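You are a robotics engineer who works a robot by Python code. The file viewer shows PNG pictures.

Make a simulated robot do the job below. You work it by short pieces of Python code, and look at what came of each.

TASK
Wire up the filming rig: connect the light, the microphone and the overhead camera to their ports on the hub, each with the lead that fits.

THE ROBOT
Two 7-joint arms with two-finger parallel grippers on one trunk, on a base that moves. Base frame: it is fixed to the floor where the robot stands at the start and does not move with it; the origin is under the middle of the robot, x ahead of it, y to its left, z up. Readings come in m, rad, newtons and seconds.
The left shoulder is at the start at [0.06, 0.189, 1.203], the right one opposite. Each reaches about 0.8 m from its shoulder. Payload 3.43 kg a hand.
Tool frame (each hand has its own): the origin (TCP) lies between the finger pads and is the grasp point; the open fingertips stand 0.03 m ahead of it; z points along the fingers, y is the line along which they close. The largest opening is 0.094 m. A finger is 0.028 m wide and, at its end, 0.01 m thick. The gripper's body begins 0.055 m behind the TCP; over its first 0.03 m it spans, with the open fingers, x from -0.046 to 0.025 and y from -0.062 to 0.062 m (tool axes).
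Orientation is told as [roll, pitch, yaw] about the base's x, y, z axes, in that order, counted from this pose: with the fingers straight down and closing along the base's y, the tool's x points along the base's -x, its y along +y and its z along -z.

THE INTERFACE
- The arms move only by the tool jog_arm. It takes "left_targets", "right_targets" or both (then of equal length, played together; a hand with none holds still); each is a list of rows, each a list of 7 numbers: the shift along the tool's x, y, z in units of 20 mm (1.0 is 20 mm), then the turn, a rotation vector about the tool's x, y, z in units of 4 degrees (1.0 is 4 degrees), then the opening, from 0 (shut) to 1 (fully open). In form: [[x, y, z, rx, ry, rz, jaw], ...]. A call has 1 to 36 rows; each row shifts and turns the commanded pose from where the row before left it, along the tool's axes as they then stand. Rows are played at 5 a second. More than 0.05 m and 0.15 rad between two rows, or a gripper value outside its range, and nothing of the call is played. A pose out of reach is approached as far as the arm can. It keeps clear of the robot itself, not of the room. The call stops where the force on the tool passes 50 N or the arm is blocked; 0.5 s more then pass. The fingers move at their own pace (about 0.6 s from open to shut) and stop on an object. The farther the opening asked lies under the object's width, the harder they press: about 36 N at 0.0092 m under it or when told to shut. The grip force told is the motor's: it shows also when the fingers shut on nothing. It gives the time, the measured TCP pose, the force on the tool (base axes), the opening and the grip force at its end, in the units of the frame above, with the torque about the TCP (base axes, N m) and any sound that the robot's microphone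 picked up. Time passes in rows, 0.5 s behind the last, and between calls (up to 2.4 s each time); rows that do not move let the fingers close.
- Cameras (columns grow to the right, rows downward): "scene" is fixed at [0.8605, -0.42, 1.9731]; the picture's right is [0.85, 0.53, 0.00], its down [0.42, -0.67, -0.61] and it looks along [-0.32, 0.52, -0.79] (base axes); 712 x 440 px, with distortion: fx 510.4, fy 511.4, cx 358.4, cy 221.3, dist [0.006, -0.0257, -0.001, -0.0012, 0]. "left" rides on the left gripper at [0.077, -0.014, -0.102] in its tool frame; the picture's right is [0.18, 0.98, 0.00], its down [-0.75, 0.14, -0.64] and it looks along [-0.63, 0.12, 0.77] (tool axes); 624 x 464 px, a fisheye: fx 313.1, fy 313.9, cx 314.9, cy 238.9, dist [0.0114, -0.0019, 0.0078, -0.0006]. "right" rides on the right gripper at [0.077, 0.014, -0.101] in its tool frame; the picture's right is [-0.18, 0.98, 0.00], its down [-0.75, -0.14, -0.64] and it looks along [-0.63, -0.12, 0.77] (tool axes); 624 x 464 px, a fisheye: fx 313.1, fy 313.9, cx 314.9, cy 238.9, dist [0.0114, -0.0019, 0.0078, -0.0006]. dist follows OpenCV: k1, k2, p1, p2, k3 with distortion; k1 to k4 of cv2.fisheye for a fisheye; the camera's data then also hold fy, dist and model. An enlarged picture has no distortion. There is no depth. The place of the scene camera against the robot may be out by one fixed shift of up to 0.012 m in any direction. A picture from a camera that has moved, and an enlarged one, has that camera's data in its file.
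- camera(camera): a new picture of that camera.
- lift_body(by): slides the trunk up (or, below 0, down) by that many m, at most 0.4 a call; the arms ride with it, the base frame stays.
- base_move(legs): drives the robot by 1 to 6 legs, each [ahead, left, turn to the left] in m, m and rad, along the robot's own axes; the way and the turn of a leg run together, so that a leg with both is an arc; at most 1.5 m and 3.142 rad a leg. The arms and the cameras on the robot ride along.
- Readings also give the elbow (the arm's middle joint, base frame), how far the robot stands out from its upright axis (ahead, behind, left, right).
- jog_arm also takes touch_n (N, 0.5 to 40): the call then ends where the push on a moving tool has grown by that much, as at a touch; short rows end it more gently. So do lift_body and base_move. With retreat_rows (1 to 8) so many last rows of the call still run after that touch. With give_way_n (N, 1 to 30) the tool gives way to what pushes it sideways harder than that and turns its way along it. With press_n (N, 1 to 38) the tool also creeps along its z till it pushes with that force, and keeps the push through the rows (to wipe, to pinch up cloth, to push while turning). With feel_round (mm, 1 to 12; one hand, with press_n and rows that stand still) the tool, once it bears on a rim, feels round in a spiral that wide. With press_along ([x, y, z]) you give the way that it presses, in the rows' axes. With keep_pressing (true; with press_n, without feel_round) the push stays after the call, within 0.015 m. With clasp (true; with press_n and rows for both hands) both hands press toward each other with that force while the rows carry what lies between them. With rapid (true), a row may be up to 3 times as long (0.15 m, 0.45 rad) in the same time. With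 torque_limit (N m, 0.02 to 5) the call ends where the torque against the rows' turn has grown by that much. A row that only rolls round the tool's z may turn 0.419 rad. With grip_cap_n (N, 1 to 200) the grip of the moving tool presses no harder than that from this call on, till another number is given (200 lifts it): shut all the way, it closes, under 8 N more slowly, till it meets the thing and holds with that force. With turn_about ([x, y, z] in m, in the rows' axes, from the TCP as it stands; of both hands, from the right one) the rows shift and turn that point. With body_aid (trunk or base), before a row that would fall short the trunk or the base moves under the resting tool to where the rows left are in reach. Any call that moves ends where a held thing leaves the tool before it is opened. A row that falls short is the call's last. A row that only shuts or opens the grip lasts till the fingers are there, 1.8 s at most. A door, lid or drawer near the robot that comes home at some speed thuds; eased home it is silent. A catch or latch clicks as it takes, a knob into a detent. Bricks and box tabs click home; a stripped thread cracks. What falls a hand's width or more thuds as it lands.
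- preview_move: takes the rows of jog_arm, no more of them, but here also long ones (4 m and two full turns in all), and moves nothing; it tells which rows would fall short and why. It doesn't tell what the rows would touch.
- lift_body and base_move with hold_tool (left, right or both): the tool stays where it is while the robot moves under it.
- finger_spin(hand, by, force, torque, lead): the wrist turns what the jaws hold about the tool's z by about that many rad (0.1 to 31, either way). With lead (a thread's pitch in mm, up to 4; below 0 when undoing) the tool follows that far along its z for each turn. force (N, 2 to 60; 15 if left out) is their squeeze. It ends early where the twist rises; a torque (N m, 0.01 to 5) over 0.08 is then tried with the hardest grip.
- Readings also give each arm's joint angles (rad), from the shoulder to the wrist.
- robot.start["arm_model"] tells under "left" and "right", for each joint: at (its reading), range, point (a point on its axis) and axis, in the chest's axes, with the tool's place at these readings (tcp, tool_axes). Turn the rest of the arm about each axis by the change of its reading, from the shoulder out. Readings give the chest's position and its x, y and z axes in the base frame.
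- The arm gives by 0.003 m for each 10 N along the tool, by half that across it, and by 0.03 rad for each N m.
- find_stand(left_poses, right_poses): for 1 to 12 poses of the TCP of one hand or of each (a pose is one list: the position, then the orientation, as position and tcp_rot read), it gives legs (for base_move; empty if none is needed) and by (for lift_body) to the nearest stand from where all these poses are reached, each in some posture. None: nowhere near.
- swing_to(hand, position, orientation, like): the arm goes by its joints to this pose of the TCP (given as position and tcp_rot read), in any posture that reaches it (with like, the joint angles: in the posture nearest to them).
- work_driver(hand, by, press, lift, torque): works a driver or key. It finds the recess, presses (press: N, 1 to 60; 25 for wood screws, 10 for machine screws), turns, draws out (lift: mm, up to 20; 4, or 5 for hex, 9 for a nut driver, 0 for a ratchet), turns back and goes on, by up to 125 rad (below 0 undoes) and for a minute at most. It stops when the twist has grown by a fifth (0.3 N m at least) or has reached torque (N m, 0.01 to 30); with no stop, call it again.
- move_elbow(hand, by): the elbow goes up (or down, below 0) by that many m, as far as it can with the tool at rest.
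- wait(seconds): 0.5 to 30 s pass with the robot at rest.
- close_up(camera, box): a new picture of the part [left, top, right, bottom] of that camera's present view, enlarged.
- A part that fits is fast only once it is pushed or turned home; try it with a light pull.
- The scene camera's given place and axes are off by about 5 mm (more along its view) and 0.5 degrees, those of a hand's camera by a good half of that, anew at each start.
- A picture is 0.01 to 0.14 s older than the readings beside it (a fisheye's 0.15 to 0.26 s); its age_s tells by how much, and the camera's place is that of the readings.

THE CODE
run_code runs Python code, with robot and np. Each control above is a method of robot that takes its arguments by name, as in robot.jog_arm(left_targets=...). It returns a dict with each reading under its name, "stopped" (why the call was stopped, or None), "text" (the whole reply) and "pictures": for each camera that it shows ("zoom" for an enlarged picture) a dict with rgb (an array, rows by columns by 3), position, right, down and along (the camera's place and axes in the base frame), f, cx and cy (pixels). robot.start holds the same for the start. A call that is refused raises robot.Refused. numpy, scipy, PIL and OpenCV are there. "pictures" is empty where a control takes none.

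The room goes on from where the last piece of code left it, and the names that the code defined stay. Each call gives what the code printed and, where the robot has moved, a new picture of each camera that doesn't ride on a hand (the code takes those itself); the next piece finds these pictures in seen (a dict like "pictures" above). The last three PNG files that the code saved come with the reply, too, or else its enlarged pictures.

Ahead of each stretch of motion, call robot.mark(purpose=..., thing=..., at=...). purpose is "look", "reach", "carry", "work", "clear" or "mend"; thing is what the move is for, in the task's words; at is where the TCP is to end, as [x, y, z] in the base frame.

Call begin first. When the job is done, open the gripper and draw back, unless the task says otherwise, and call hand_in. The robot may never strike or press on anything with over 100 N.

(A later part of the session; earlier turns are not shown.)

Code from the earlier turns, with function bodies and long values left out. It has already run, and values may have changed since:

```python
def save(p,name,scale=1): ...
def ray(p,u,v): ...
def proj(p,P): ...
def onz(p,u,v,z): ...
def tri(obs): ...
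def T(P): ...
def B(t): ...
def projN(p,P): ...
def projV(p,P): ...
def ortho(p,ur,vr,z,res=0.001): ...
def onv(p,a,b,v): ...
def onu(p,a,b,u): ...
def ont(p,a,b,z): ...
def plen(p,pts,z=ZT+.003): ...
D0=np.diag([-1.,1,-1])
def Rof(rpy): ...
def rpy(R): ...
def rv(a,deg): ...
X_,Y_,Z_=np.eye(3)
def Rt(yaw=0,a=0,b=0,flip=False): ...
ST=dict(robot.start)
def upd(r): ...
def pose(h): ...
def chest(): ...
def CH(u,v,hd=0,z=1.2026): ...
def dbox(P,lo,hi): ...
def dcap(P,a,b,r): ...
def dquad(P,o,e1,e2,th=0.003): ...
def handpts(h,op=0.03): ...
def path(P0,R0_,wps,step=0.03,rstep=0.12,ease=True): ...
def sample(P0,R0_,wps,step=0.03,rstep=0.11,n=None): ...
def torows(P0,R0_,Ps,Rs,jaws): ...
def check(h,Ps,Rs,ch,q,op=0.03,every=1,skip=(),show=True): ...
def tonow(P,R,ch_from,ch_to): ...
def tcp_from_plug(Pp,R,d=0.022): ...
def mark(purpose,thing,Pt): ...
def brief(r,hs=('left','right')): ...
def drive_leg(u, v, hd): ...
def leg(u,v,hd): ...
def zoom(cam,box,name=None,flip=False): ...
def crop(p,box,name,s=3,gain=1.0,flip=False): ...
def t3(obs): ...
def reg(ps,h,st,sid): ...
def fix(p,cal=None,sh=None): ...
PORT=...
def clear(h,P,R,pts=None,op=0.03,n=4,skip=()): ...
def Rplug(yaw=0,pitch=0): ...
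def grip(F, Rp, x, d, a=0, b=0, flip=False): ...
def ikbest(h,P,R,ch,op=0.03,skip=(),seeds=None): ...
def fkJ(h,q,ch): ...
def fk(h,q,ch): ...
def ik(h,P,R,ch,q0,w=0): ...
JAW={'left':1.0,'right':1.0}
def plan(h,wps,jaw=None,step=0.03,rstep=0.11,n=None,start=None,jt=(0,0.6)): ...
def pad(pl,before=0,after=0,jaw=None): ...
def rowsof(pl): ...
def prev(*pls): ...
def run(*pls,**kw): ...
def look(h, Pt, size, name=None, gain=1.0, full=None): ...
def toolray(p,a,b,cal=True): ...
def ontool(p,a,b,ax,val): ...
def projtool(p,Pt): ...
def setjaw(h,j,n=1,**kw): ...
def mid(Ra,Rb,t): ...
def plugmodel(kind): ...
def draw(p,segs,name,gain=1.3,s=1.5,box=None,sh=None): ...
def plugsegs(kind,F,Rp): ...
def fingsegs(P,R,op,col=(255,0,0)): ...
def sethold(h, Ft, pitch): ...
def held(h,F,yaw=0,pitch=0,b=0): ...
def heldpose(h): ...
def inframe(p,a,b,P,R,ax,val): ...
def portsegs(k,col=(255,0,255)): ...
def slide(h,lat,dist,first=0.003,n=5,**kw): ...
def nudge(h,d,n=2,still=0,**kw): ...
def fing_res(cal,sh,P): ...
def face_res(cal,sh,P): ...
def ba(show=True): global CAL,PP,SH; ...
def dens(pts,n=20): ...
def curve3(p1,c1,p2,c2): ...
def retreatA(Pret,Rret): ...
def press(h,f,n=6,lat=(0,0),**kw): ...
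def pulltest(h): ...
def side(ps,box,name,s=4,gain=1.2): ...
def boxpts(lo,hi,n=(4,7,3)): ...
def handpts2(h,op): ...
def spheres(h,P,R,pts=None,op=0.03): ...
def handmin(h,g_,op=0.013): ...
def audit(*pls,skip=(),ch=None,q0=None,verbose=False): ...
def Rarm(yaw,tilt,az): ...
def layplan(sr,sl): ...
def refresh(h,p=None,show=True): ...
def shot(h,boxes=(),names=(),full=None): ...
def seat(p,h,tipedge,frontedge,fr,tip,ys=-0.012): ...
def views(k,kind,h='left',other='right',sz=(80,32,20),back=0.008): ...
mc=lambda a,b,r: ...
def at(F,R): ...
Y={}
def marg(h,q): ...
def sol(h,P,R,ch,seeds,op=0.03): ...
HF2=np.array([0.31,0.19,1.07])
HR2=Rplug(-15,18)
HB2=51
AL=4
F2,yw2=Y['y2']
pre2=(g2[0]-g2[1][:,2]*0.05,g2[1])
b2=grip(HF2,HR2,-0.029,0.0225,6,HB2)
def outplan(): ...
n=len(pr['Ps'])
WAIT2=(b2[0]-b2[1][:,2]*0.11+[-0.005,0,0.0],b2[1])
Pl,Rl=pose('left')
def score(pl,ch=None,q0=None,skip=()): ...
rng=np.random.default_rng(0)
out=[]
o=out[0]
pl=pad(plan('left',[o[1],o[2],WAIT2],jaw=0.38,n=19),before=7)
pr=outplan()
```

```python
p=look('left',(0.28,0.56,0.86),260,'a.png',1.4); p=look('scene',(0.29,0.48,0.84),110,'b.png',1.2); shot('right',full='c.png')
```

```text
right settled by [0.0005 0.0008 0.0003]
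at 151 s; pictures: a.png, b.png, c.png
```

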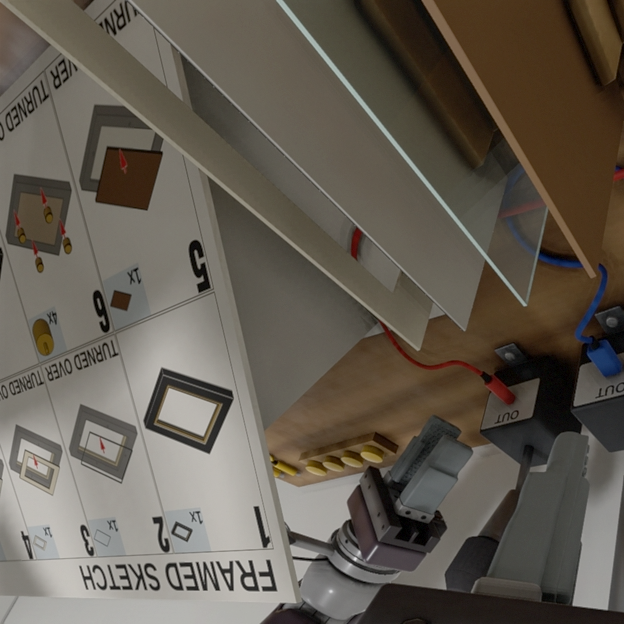

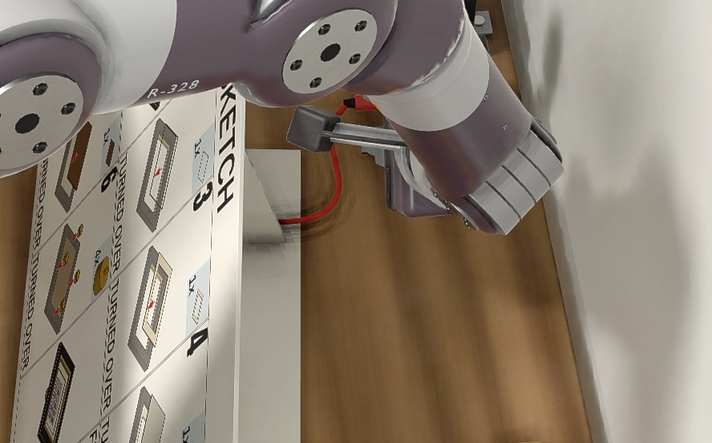

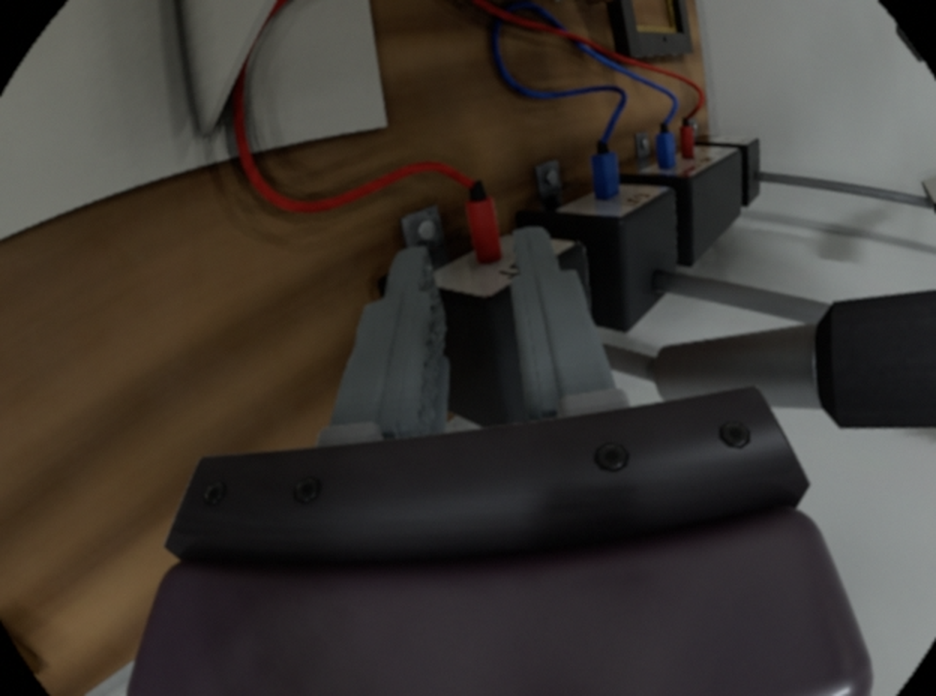

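```python
pr2=plan('right',[((0.328,0.508,0.905),Rt(0,-5,-45)),((0.352,0.39,0.975),Rt(-3,6,-25)),((0.36,0.22,0.985),Rt(-6,12,-6)),((0.374,0.085,0.93),Rt(-7,8,0)),(pre2[0]-[0.002,0,0],pre2[1])],jaw=0.33,step=0.03,rstep=0.11)
n=len(pr2['Ps']); pl2=pad(plan('left',[o[1],o[2],WAIT2],jaw=0.38,n=n-2),before=2)
audit(pl2,pr2)
if prev(pl2,pr2):
    mark('reach','light lead, first plug',pre2[0])
    r=run(pl2,pr2)
    p1=look('right',F2-[0.01,0,0],150); p2=look('scene',F2+[0,0.02,0.03],70)
    segs=plugsegs('yellow',F2,Rplug(yw2))+plugsegs('yellow',Y['y1'][0],Rplug(Y['y1'][1]))+fingsegs(*pose('right'),ST['right_opening'])
    draw(p1,segs,'a.png'); draw(p2,segs,'b.png'); shot('right',full='c.png')
```

```text
left rows 22 ikerr 0.0000 dq 0.22 j6 0.80..0.90 end q [-0.31  0.26  0.34  2.06  1.6   0.86 -1.44] [(0.052, 'board', 'fing', 9), (0.062, 'camhead', 'body', 10), (0.086, 'rack', 'fing', 0), (0.11, 'supp', 'fing', 9), (0.113, 'campost', 'body', 10)]
right rows 22 ikerr 0.0001 dq 0.16 j6 0.21..0.81 end q [ 0.34  1.03  0.29  1.39  0.05  0.36 -0.25] [(0.019, 'wall', 'motor', 21), (0.027, 'boxes', 'fing', 0), (0.03, 'board', 'cam', 3), (0.037, 'mic', 'fing', 0), (0.051, 'table', 'fing', 21)]
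arm-arm (np.float64(0.169), 'fing', 'elbow', 21)
preview: every row is in reach
t 156.4 stopped None
left [0.268  0.3043 1.1363] F [ 0.2177 -0.8959 -0.3   ] op 0.036 grip 0.1 q [-0.305, 0.192, 0.417, 2.021, 1.583, 0.862, -1.405]
right [0.3811 0.0393 0.865 ] F [-0.3345  0.7336 -1.1   ] op 0.031 grip 0.0 q [0.347, 0.972, 0.346, 1.391, 0.051, 0.361, -0.26]
chest [-0.1073  0.3777  1.2053] hd 0.12
["left joints allow a turn about the tool's z of: [1.92, -4.363]", "right joints allow a turn about the tool's z of: [3.142, -2.618]"]
 err [ 0.0007 -0.0018  0.0007] [-0.03 -0.12  0.02]
 err [-0.     -0.0019  0.0031] [ 0.14 -0.26 -0.14]
right settled by [-0.0003  0.0007  0.0005]
at 156 s; pictures: scene, a.png, b.png, c.png
```

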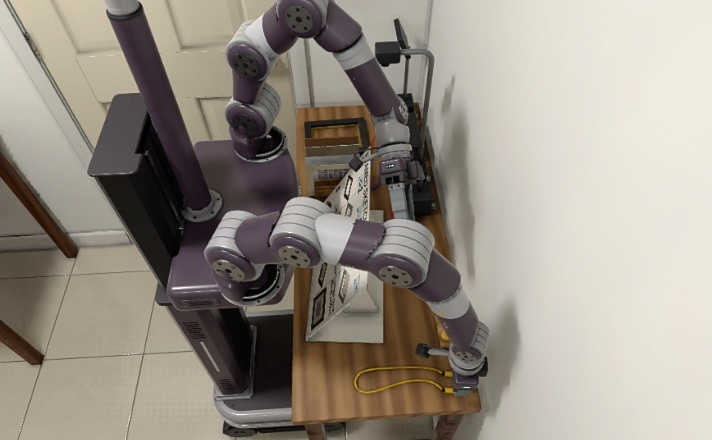

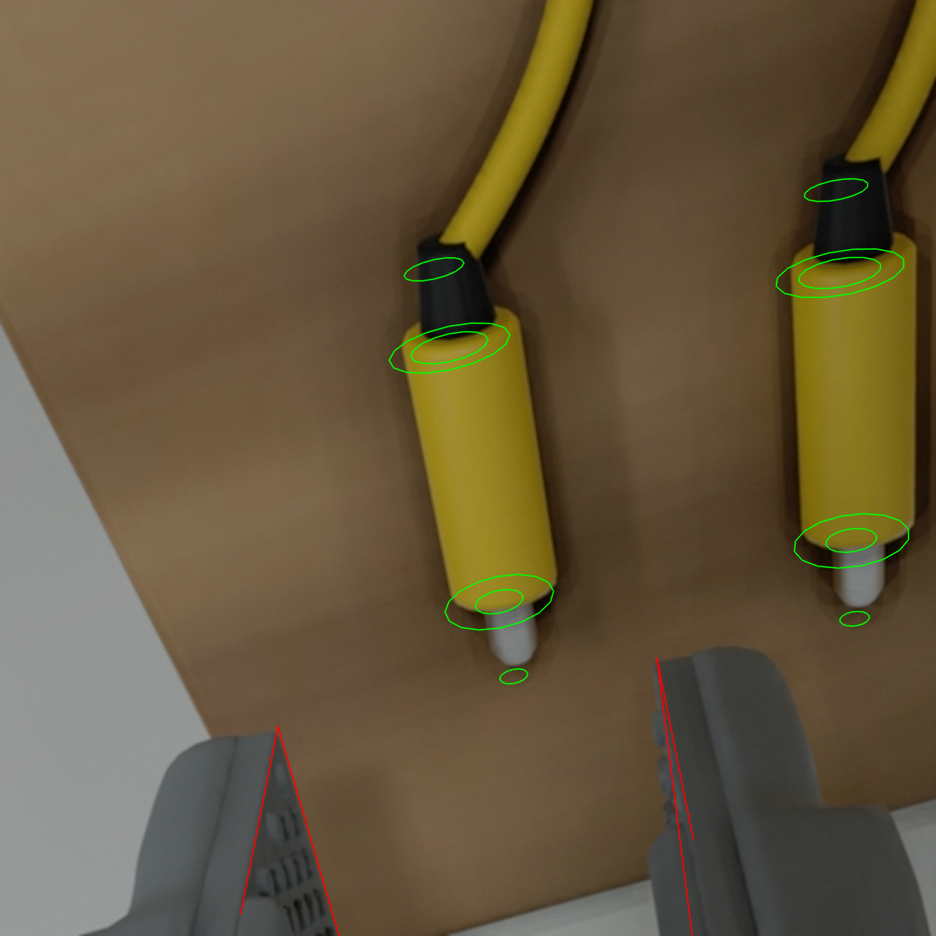

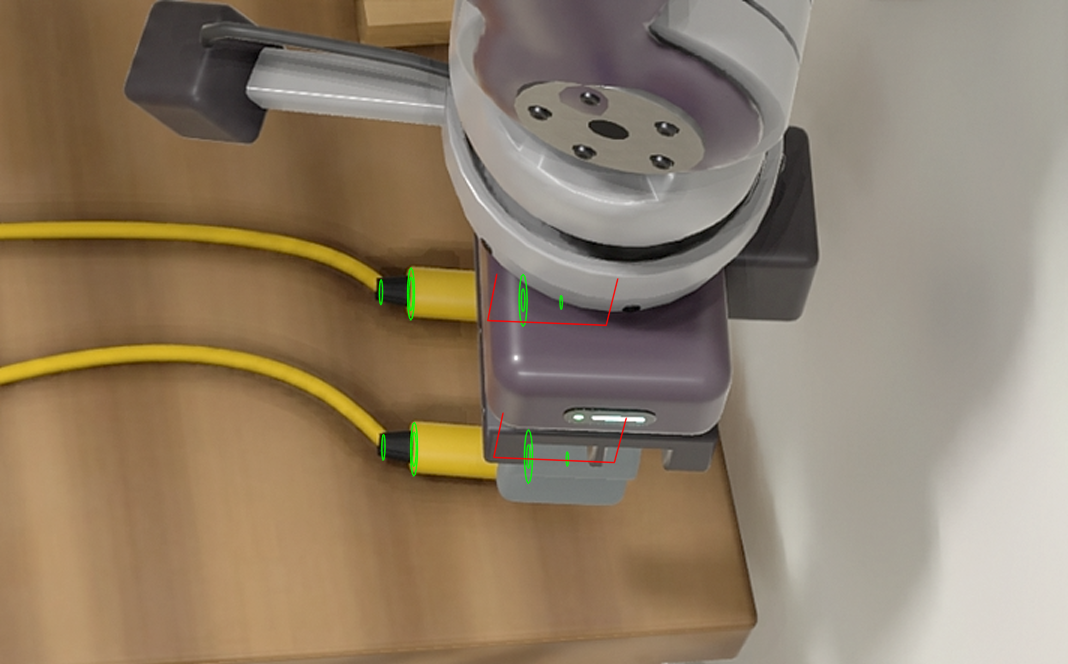

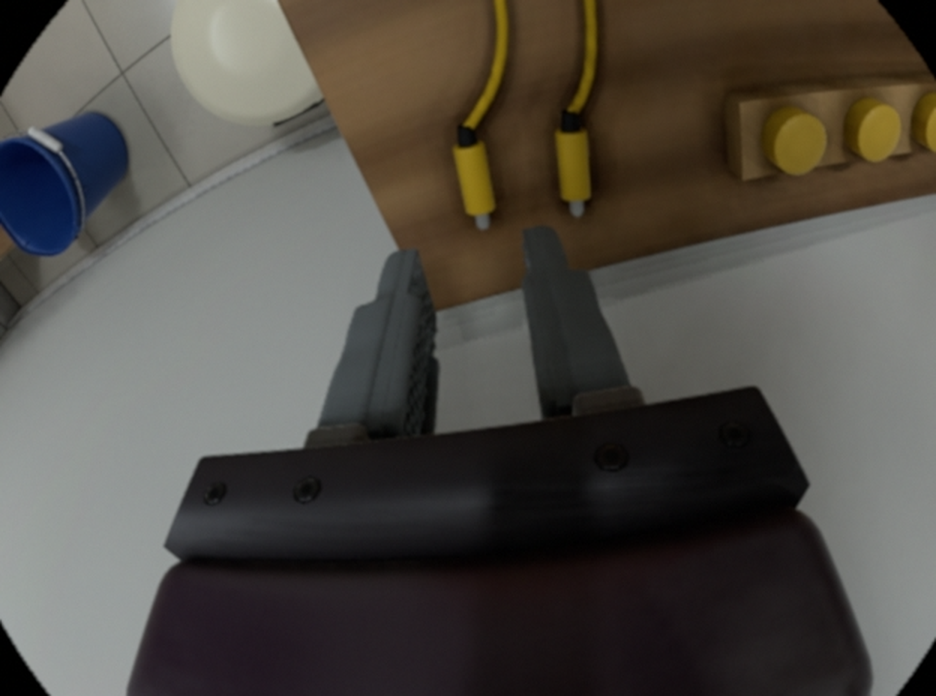

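```python
q=fix(p1); Ff=ont(q,505/1.5,587/1.5,0.7863); Fr=ont(q,461/1.5,332/1.5,0.7863); d=Ff-Fr; yw=np.degrees(np.arctan2(d[1],d[0])); print(Ff,Fr,np.linalg.norm(d),yw)
Ff1=ont(q,857/1.5,524/1.5,0.7863); Fr1=ont(q,853/1.5,255/1.5,0.7863); d=Ff1-Fr1; print('y1',Ff1,Fr1,np.linalg.norm(d),np.degrees(np.arctan2(d[1],d[0])))
F2c=(Ff+Fr)/2+Rplug(yw)[:,0]*0.014
g2=grip(F2c,Rplug(yw),0.0032,0.0258,AL,0); print(g2[0],clear('right',*g2,None,0.03,3))
pr=plan('right',[(g2[0]+[-0.0005,0,0.015],g2[1]),g2],n=6)
audit(pr)
mark('reach','light lead, first plug',g2[0])
r=run(pr,touch_n=6)
p1=look('right',F2c-[0.005,0,0],170); draw(p1,plugsegs('yellow',F2c,Rplug(yw))+fingsegs(*pose('right'),ST['right_opening']),'a.png')
```

```text
[0.3841 0.0421 0.7863] [0.3567 0.0462 0.7863] 0.027669588318864142 -8.409155637070072
y1 [0.3896 0.081  0.7863] [0.3623 0.085  0.7863] 0.02764416578020809 -8.369038895686893
[0.3856 0.0419 0.812 ] [(0.001, 'table', 'fing'), (0.014, 'wall', 'motor'), (0.081, 'knobs', 'fing')]
right rows 6 ikerr 0.0001 dq 0.04 j6 0.34..0.37 end q [ 0.33  1.14  0.33  1.26  0.04  0.34 -0.22] [(0.001, 'table', 'fing', 5), (0.014, 'wall', 'motor', 4), (0.081, 'knobs', 'fing', 3), (0.152, 'board', 'cam', 0), (0.195, 'supp', 'cam', 5)]
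t 159.2 stopped None
right [0.3857 0.0424 0.8108] F [1.0029 0.8799 0.3   ] op 0.031 grip 0.0 q [0.33, 1.133, 0.342, 1.267, 0.026, 0.325, -0.211]
chest [-0.1073  0.3777  1.2053] hd 0.12
["right joints allow a turn about the tool's z of: [3.142, -2.793]"]
 err [ 0.0001  0.0005 -0.0012] [-0.37 -0.19  0.31]
right settled by [-0.0006  0.0007  0.0009]
at 159 s; pictures: scene, a.png
```

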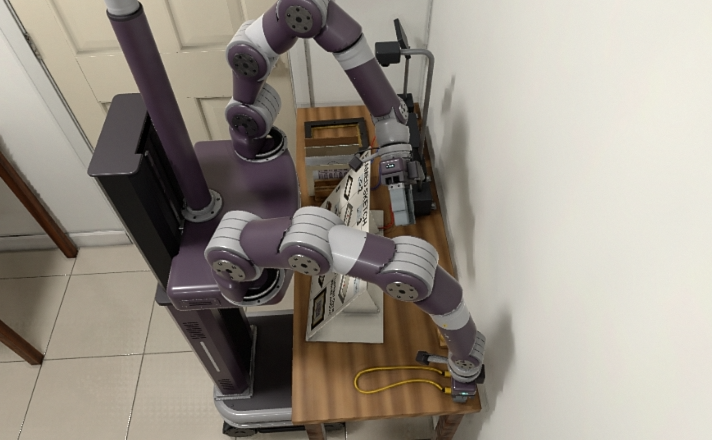

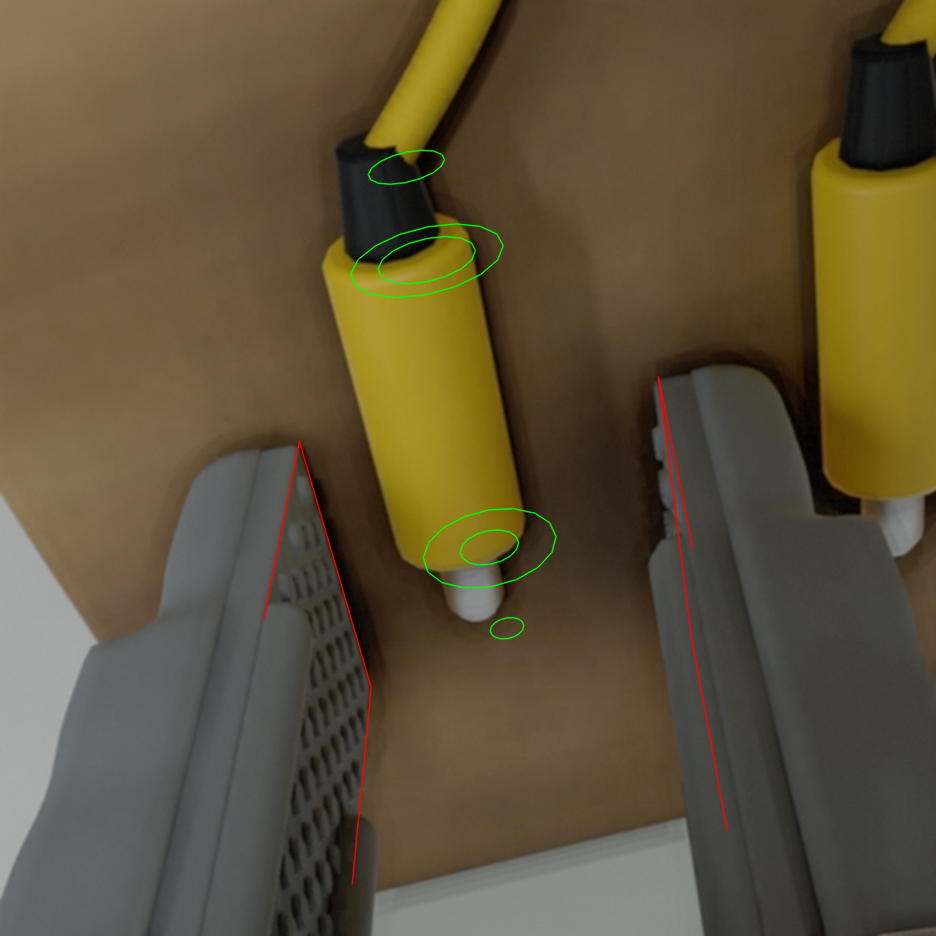

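```python
P,R=pose('right')
f=inframe(p1,460/1.5,531/1.5,P,R,2,0.0255); rr=inframe(p1,396/1.5,248/1.5,P,R,2,0.0275); print(f,rr,np.linalg.norm(f-rr))
d=R@np.array([f[0]-0.003,f[1],0]); d[2]=0; print(d)
s=[float(x) for x in R.T@d/0.02]
r=upd(robot.jog_arm(right_targets=[s+[0,0,0,0.28],[0,0,0,0,0,0,0.0]])); JAW['right']=0.0; brief(r,['right'])
P,R=pose('right'); p1=look('right',F2c-[0.005,0,0],170)
draw(p1,plugsegs('yellow',P+R@[0.003,0,0.0258],R@D0@rv(Y_,AL))+fingsegs(P,R,ST['right_opening']),'a.png')
```

```text
[ 0.0045 -0.0033  0.0255] [ 0.0303 -0.0035  0.0275] 0.02588849275366593
[-0.002  -0.0031  0.    ]
t 159.9 stopped None
right [0.3837 0.041  0.8116] F [ 0.3831 -0.1525 -0.7   ] op 0.0107 grip 36.1 q [0.337, 1.131, 0.346, 1.271, 0.03, 0.323, -0.223]
chest [-0.1073  0.3776  1.2053] hd 0.12
["right joints allow a turn about the tool's z of: [3.142, -2.793]"]
right settled by [ 0.0007  0.0001 -0.0008]
at 160 s; pictures: scene, a.png
```

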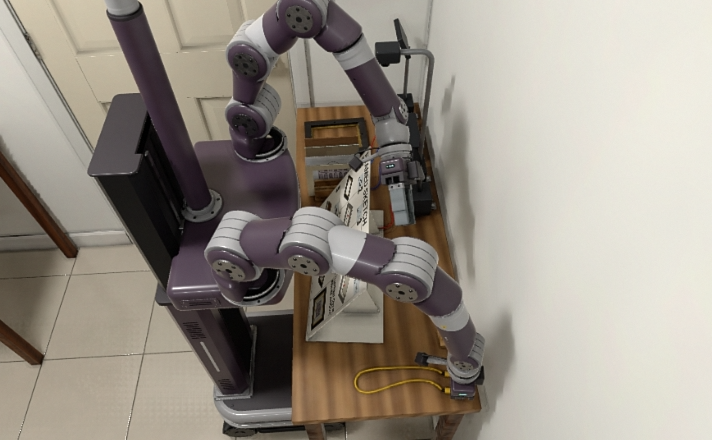

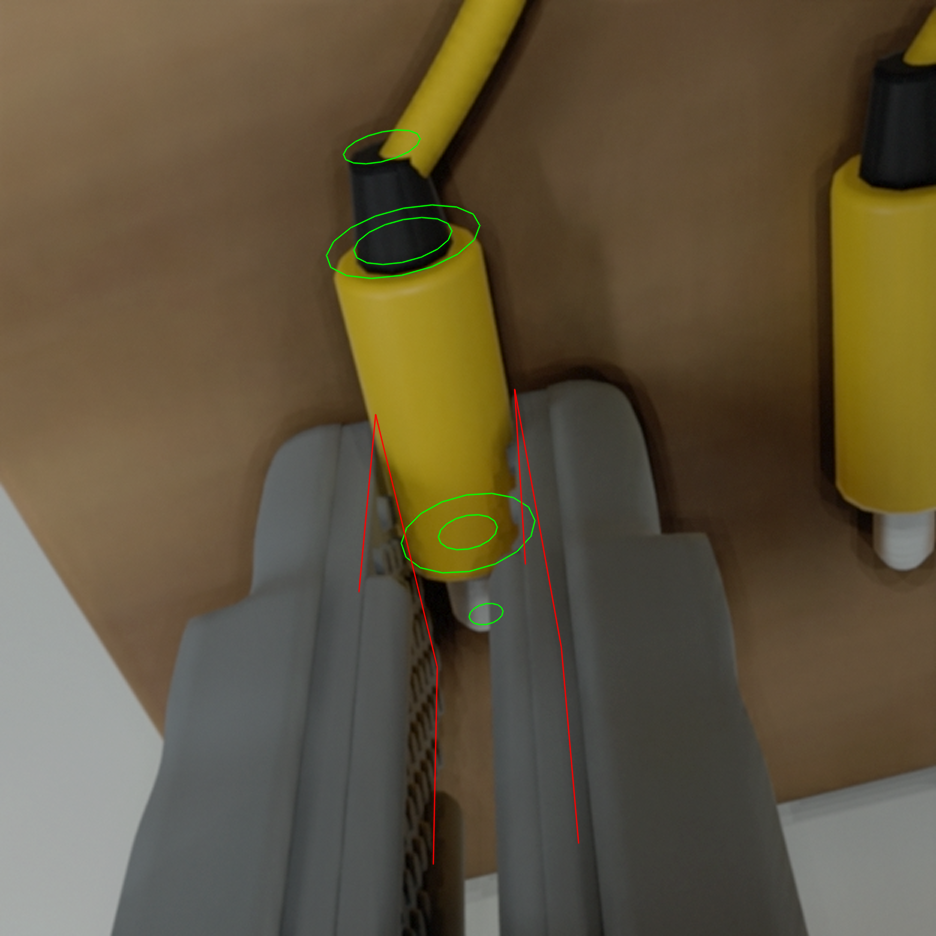

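```python
FA=np.array([0.002,0,0.0257]); sethold('right',FA,AL)
a2=held('right',HF2,-15,18,HB2-90); b2=grip(HF2,HR2,-0.030,0.0225,6,HB2); bpre2=(b2[0]-b2[1][:,2]*0.045,b2[1])
P,R=pose('right')
pr=plan('right',[(P+[-0.004,0.001,0.035],R),((0.345,0.085,0.96),mid(R,a2[1],0.45)),a2],step=0.026,rstep=0.1); n=len(pr['Ps'])
pl=pad(plan('left',[bpre2],n=6),before=n-6)
audit(pl,pr)
if prev(pl,pr):
    mark('carry','light lead, first plug to the left hand',a2[0])
    r=run(pl,pr)
    def hoviews2(kind):
        Pb,Rb=pose('left'); Pa,Ra=pose('right'); Fp,Rp=heldpose('right')
        Rp=Rp@rv(X_,-90)
        Pc=Fp-Rp[:,0]*0.02; d1=look('left',Pc,130); d2=look('right',Pc,160)
        Pb,Rb=pose('left'); Pa,Ra=pose('right'); Fp,Rp=heldpose('right'); Rp=Rp@rv(X_,-90); print('Rp z . left -z',Rp[:,2]@(-Rb[:,2]))
        segs=plugsegs(kind,Fp,Rp)+fingsegs(Pa,Ra,ST['right_opening'])+fingsegs(Pb,Rb,ST['left_opening'],(255,255,0))
        draw(d1,segs,'a.png'); draw(d2,segs,'b.png'); return d1,d2,Fp,Rp
    d1,d2,Fp,RpB=hoviews2('yellow'); look('scene',(0.3,0.1,0.8),130,'c.png',1.1)
```

```text
left rows 15 ikerr 0.0001 dq 0.04 j6 0.81..0.86 end q [-0.44  0.34  0.46  1.88  1.75  0.81 -1.48] [(0.075, 'board', 'cam', 14), (0.122, 'wall', 'motor', 14), (0.128, 'supp', 'fing', 14), (0.163, 'camhead', 'fore', 0), (0.19, 'campost', 'fore', 0)]
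right rows 15 ikerr 0.0001 dq 0.21 j6 0.33..0.77 end q [ 0.45 -0.04  0.78  1.92  1.32  0.77 -1.41] [(0.011, 'table', 'fing', 0), (0.017, 'wall', 'motor', 0), (0.07, 'board', 'cam', 10), (0.091, 'knobs', 'body', 0), (0.164, 'supp', 'cam', 14)]
arm-arm (np.float64(0.045), 'fing', 'body', 13)
preview: every row is in reach
t 163.9 stopped None
left [0.2755 0.2542 1.0983] F [-0.7434  0.1654 -0.4   ] op 0.036 grip 0.0 q [-0.438, 0.307, 0.506, 1.866, 1.752, 0.806, -1.48]
right [0.2993 0.1737 1.0895] F [ 0.5454 -0.2693 -0.3   ] op 0.0107 grip 36.1 q [0.452, -0.04, 0.77, 1.932, 1.328, 0.768, -1.412]
chest [-0.1085  0.3775  1.204 ] hd 0.12
["left joints allow a turn about the tool's z of: [1.571, -4.538]", "right joints allow a turn about the tool's z of: [4.538, -1.745]"]
 err [-0.0014  0.0014 -0.0004] [-0.03 -0.12  0.02]
 err [-0.0007 -0.0022  0.0004] [ 0.22  0.05 -0.15]
right settled by [ 0.0005  0.0016 -0.0013]
Rp z . left -z 0.9938643115574858
at 164 s; pictures: scene, a.png, b.png, c.png
```

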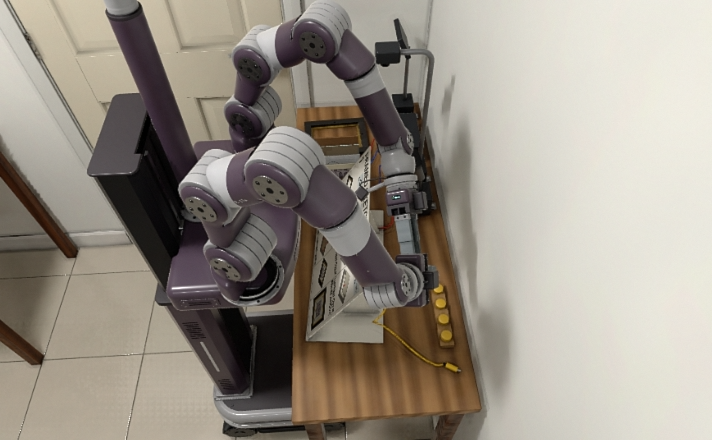

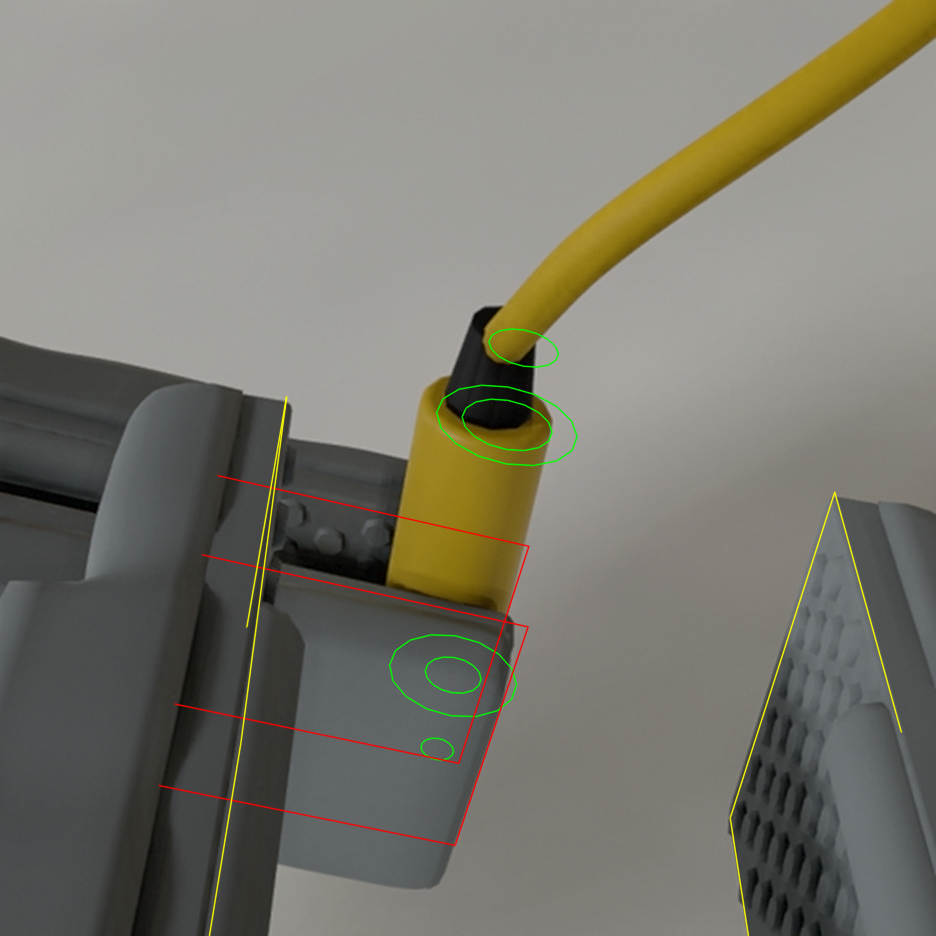

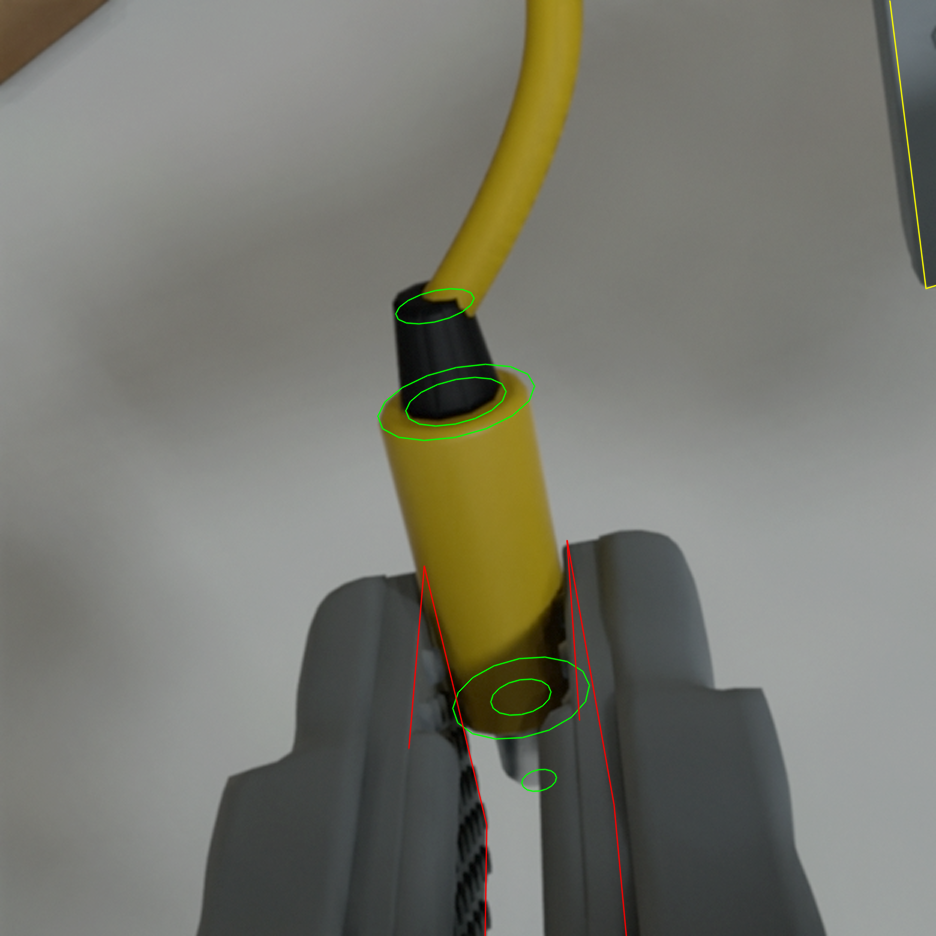

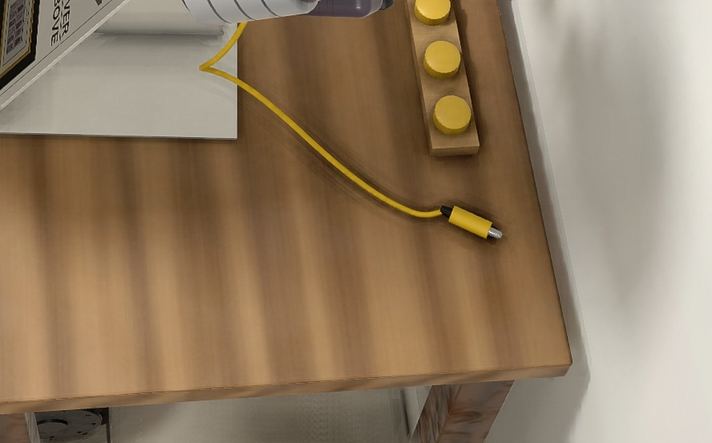

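```python
e=inframe(d1,487/1.5,411/1.5,Fp,RpB,2,0.0); print('rear in plug frame',e)
Fp2=Fp+RpB@np.array([e[0]+0.028,e[1],0])
bb=grip(Fp2,RpB,-0.0303,0.0228,6,0); print(bb[0]-pose('left')[0])
pl=plan('left',[(bb[0]-bb[1][:,2]*0.022,bb[1]),bb],jaw=0.32,n=6,jt=(0,0.4))
mark('reach','light lead, first plug',bb[0])
r=run(pl,touch_n=4)
d1,d2,Fp,RpB=hoviews2('yellow')
```

```text
rear in plug frame [-0.0289 -0.0019  0.    ]
[ 0.003  -0.039  -0.0241]
t 166.2 stopped None
left [0.2798 0.2154 1.0742] F [-0.3603  0.0129  1.1   ] op 0.0299 grip 0.1 q [-0.532, 0.407, 0.524, 1.756, 1.843, 0.764, -1.492]
chest [-0.1084  0.3772  1.204 ] hd 0.12
["left joints allow a turn about the tool's z of: [2.094, -4.538]"]
 err [0.0012 0.0005 0.0004] [0.04 0.08 0.13]
left settled by [-0.0001 -0.0011 -0.0001]
right settled by [ 0.0005  0.0018 -0.0012]
Rp z . left -z 0.994412524643768
at 166 s; pictures: scene, a.png, b.png
```

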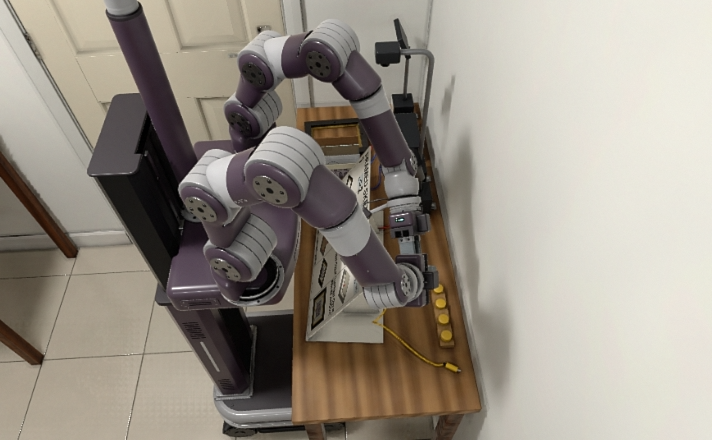

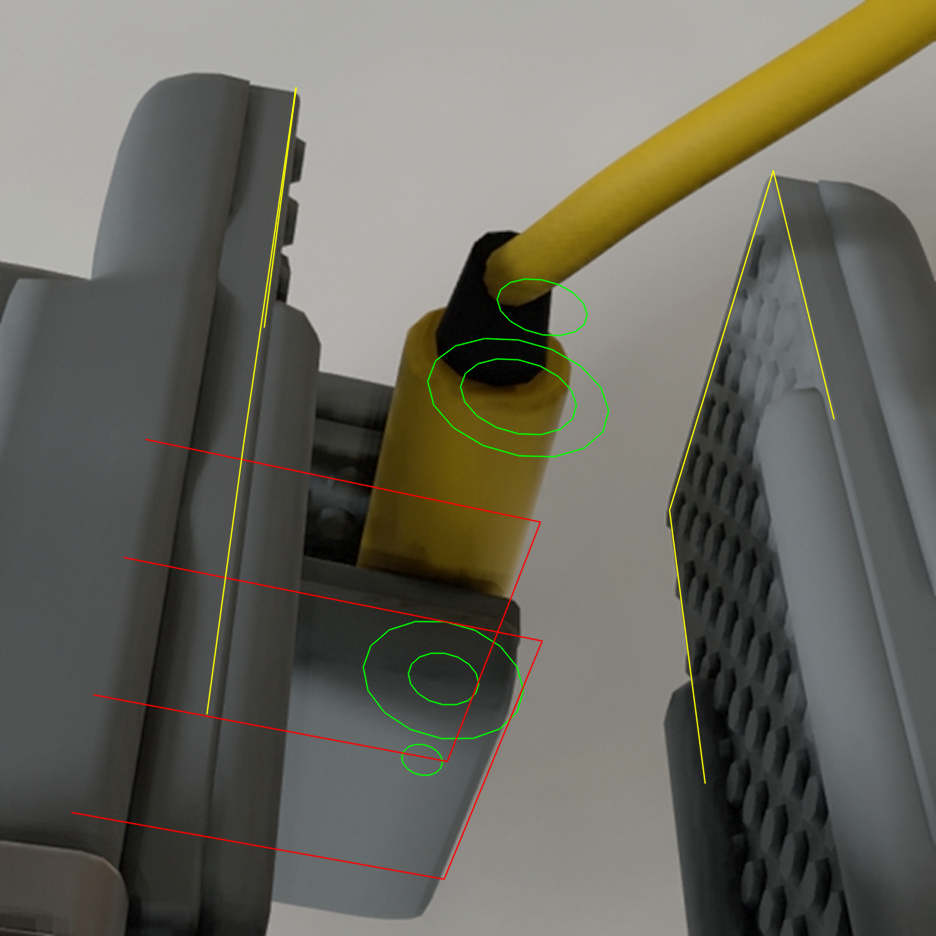

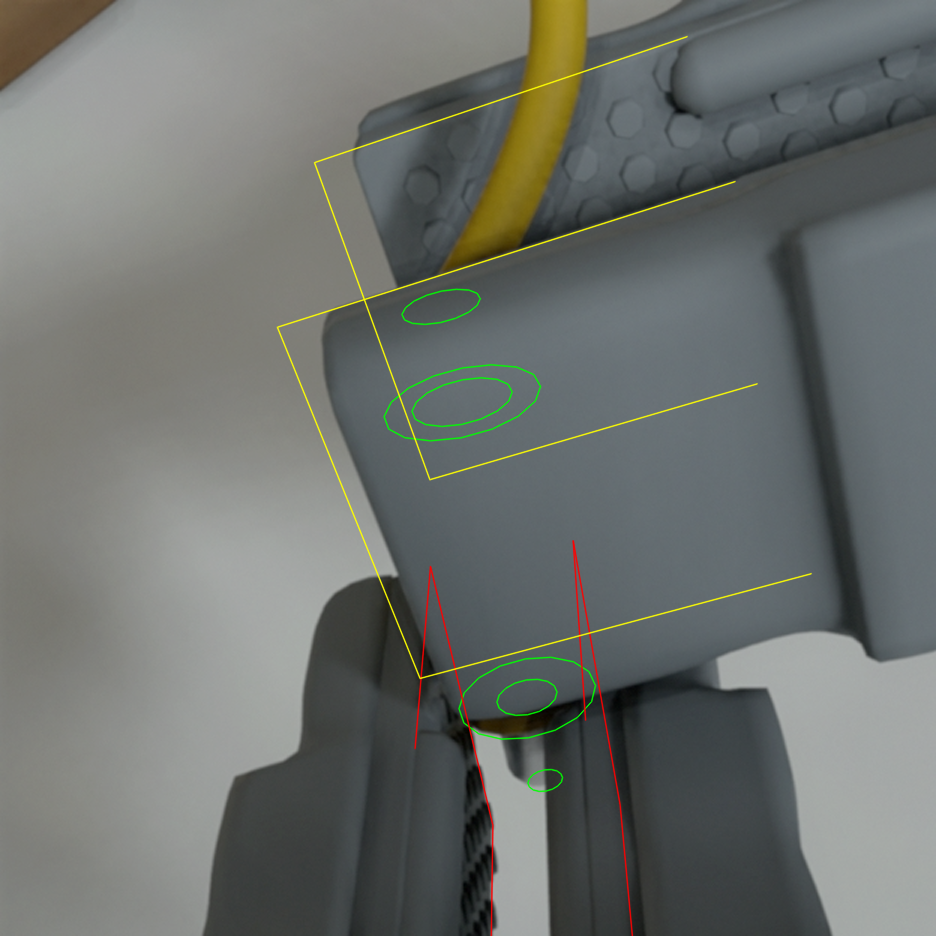

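```python
Pb,Rb=pose('left')
e=inframe(d1,487/1.5,366/1.5,Pb,Rb,2,0.0253); print('rear in left tool',e)
r=upd(robot.jog_arm(left_targets=[[0,float(e[1]/0.02),0.05,0,0,0,0.25],[0,0,0,0,0,0,0.0],[0,0,0,0,0,0,0.0]])); JAW['left']=0.0; brief(r)
d1,d2,Fp,RpB=hoviews2('yellow')
```

```text
rear in left tool [-0.0014 -0.0003  0.0253]
t 167.0 stopped None
left [0.2794 0.2148 1.0744] F [0.4575 1.1492 0.7   ] op 0.0104 grip 36.1 q [-0.534, 0.407, 0.522, 1.754, 1.843, 0.764, -1.489]
right [0.2991 0.1733 1.0895] F [-0.0031 -0.8602  0.1   ] op 0.0107 grip 36.2 q [0.454, -0.04, 0.768, 1.932, 1.326, 0.77, -1.412]
chest [-0.1085  0.3774  1.204 ] hd 0.12
["left joints allow a turn about the tool's z of: [2.094, -4.538]"]
left settled by [ 0.0001 -0.0011  0.0001]
right settled by [ 0.0006  0.0017 -0.0013]
Rp z . left -z 0.9944930078474238
at 167 s; pictures: scene, a.png, b.png
```

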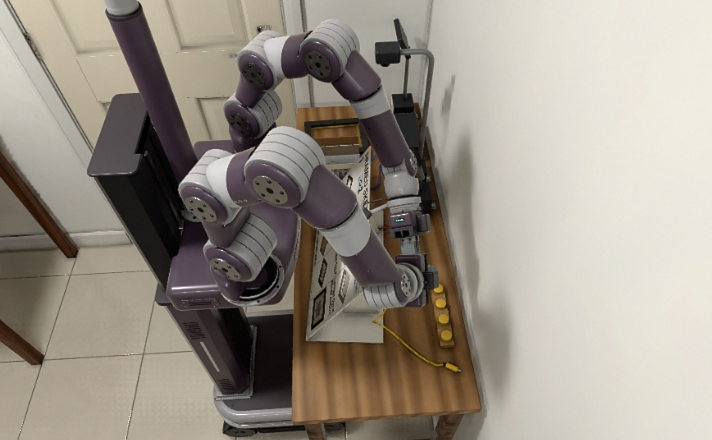

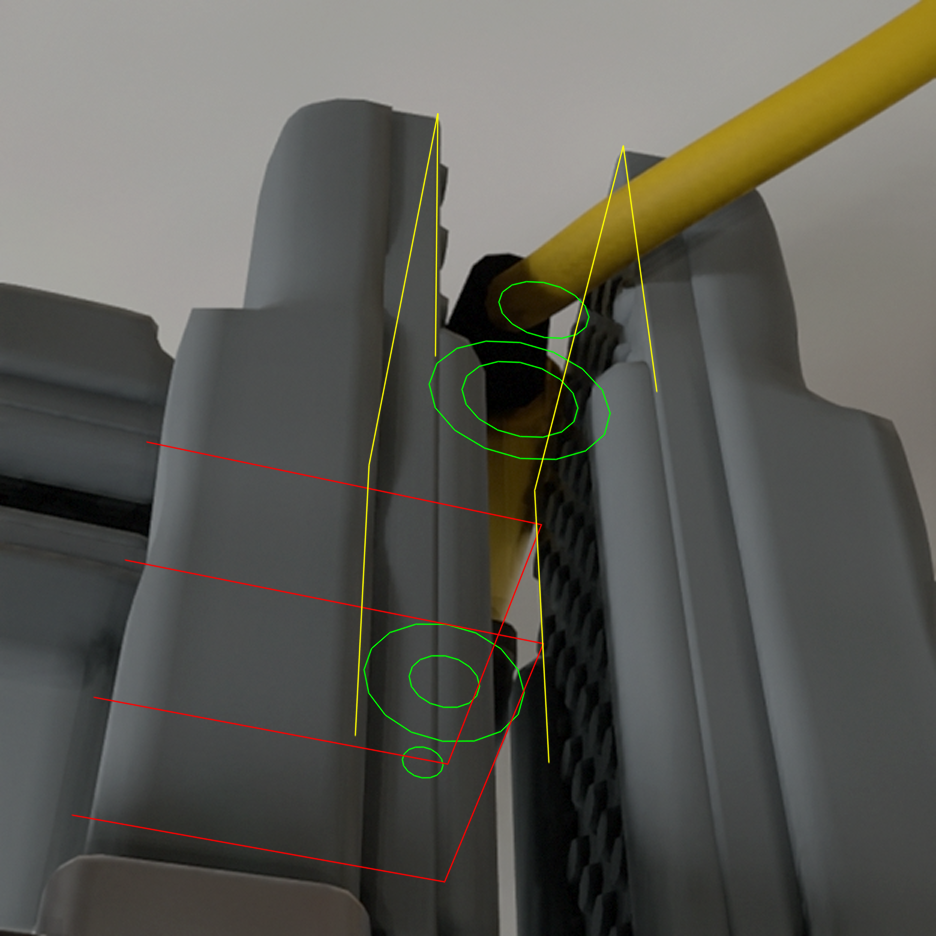

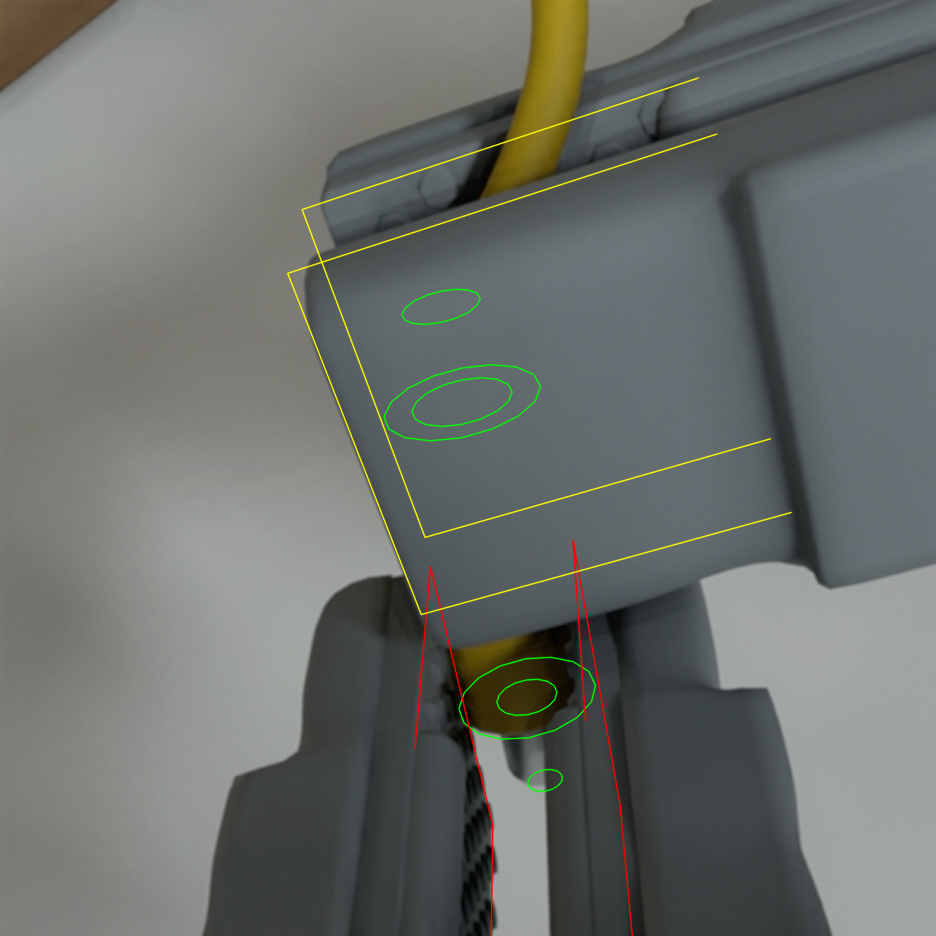

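```python
sethold('left',(-0.0292,0,0.027),6)
ps2=look('scene',(0.375,0.09,0.786),50,'a.png',1.1); shot('left',full='b.png'); shot('right',full='c.png')
```

```text
at 167 s; pictures: a.png, b.png, c.png
```

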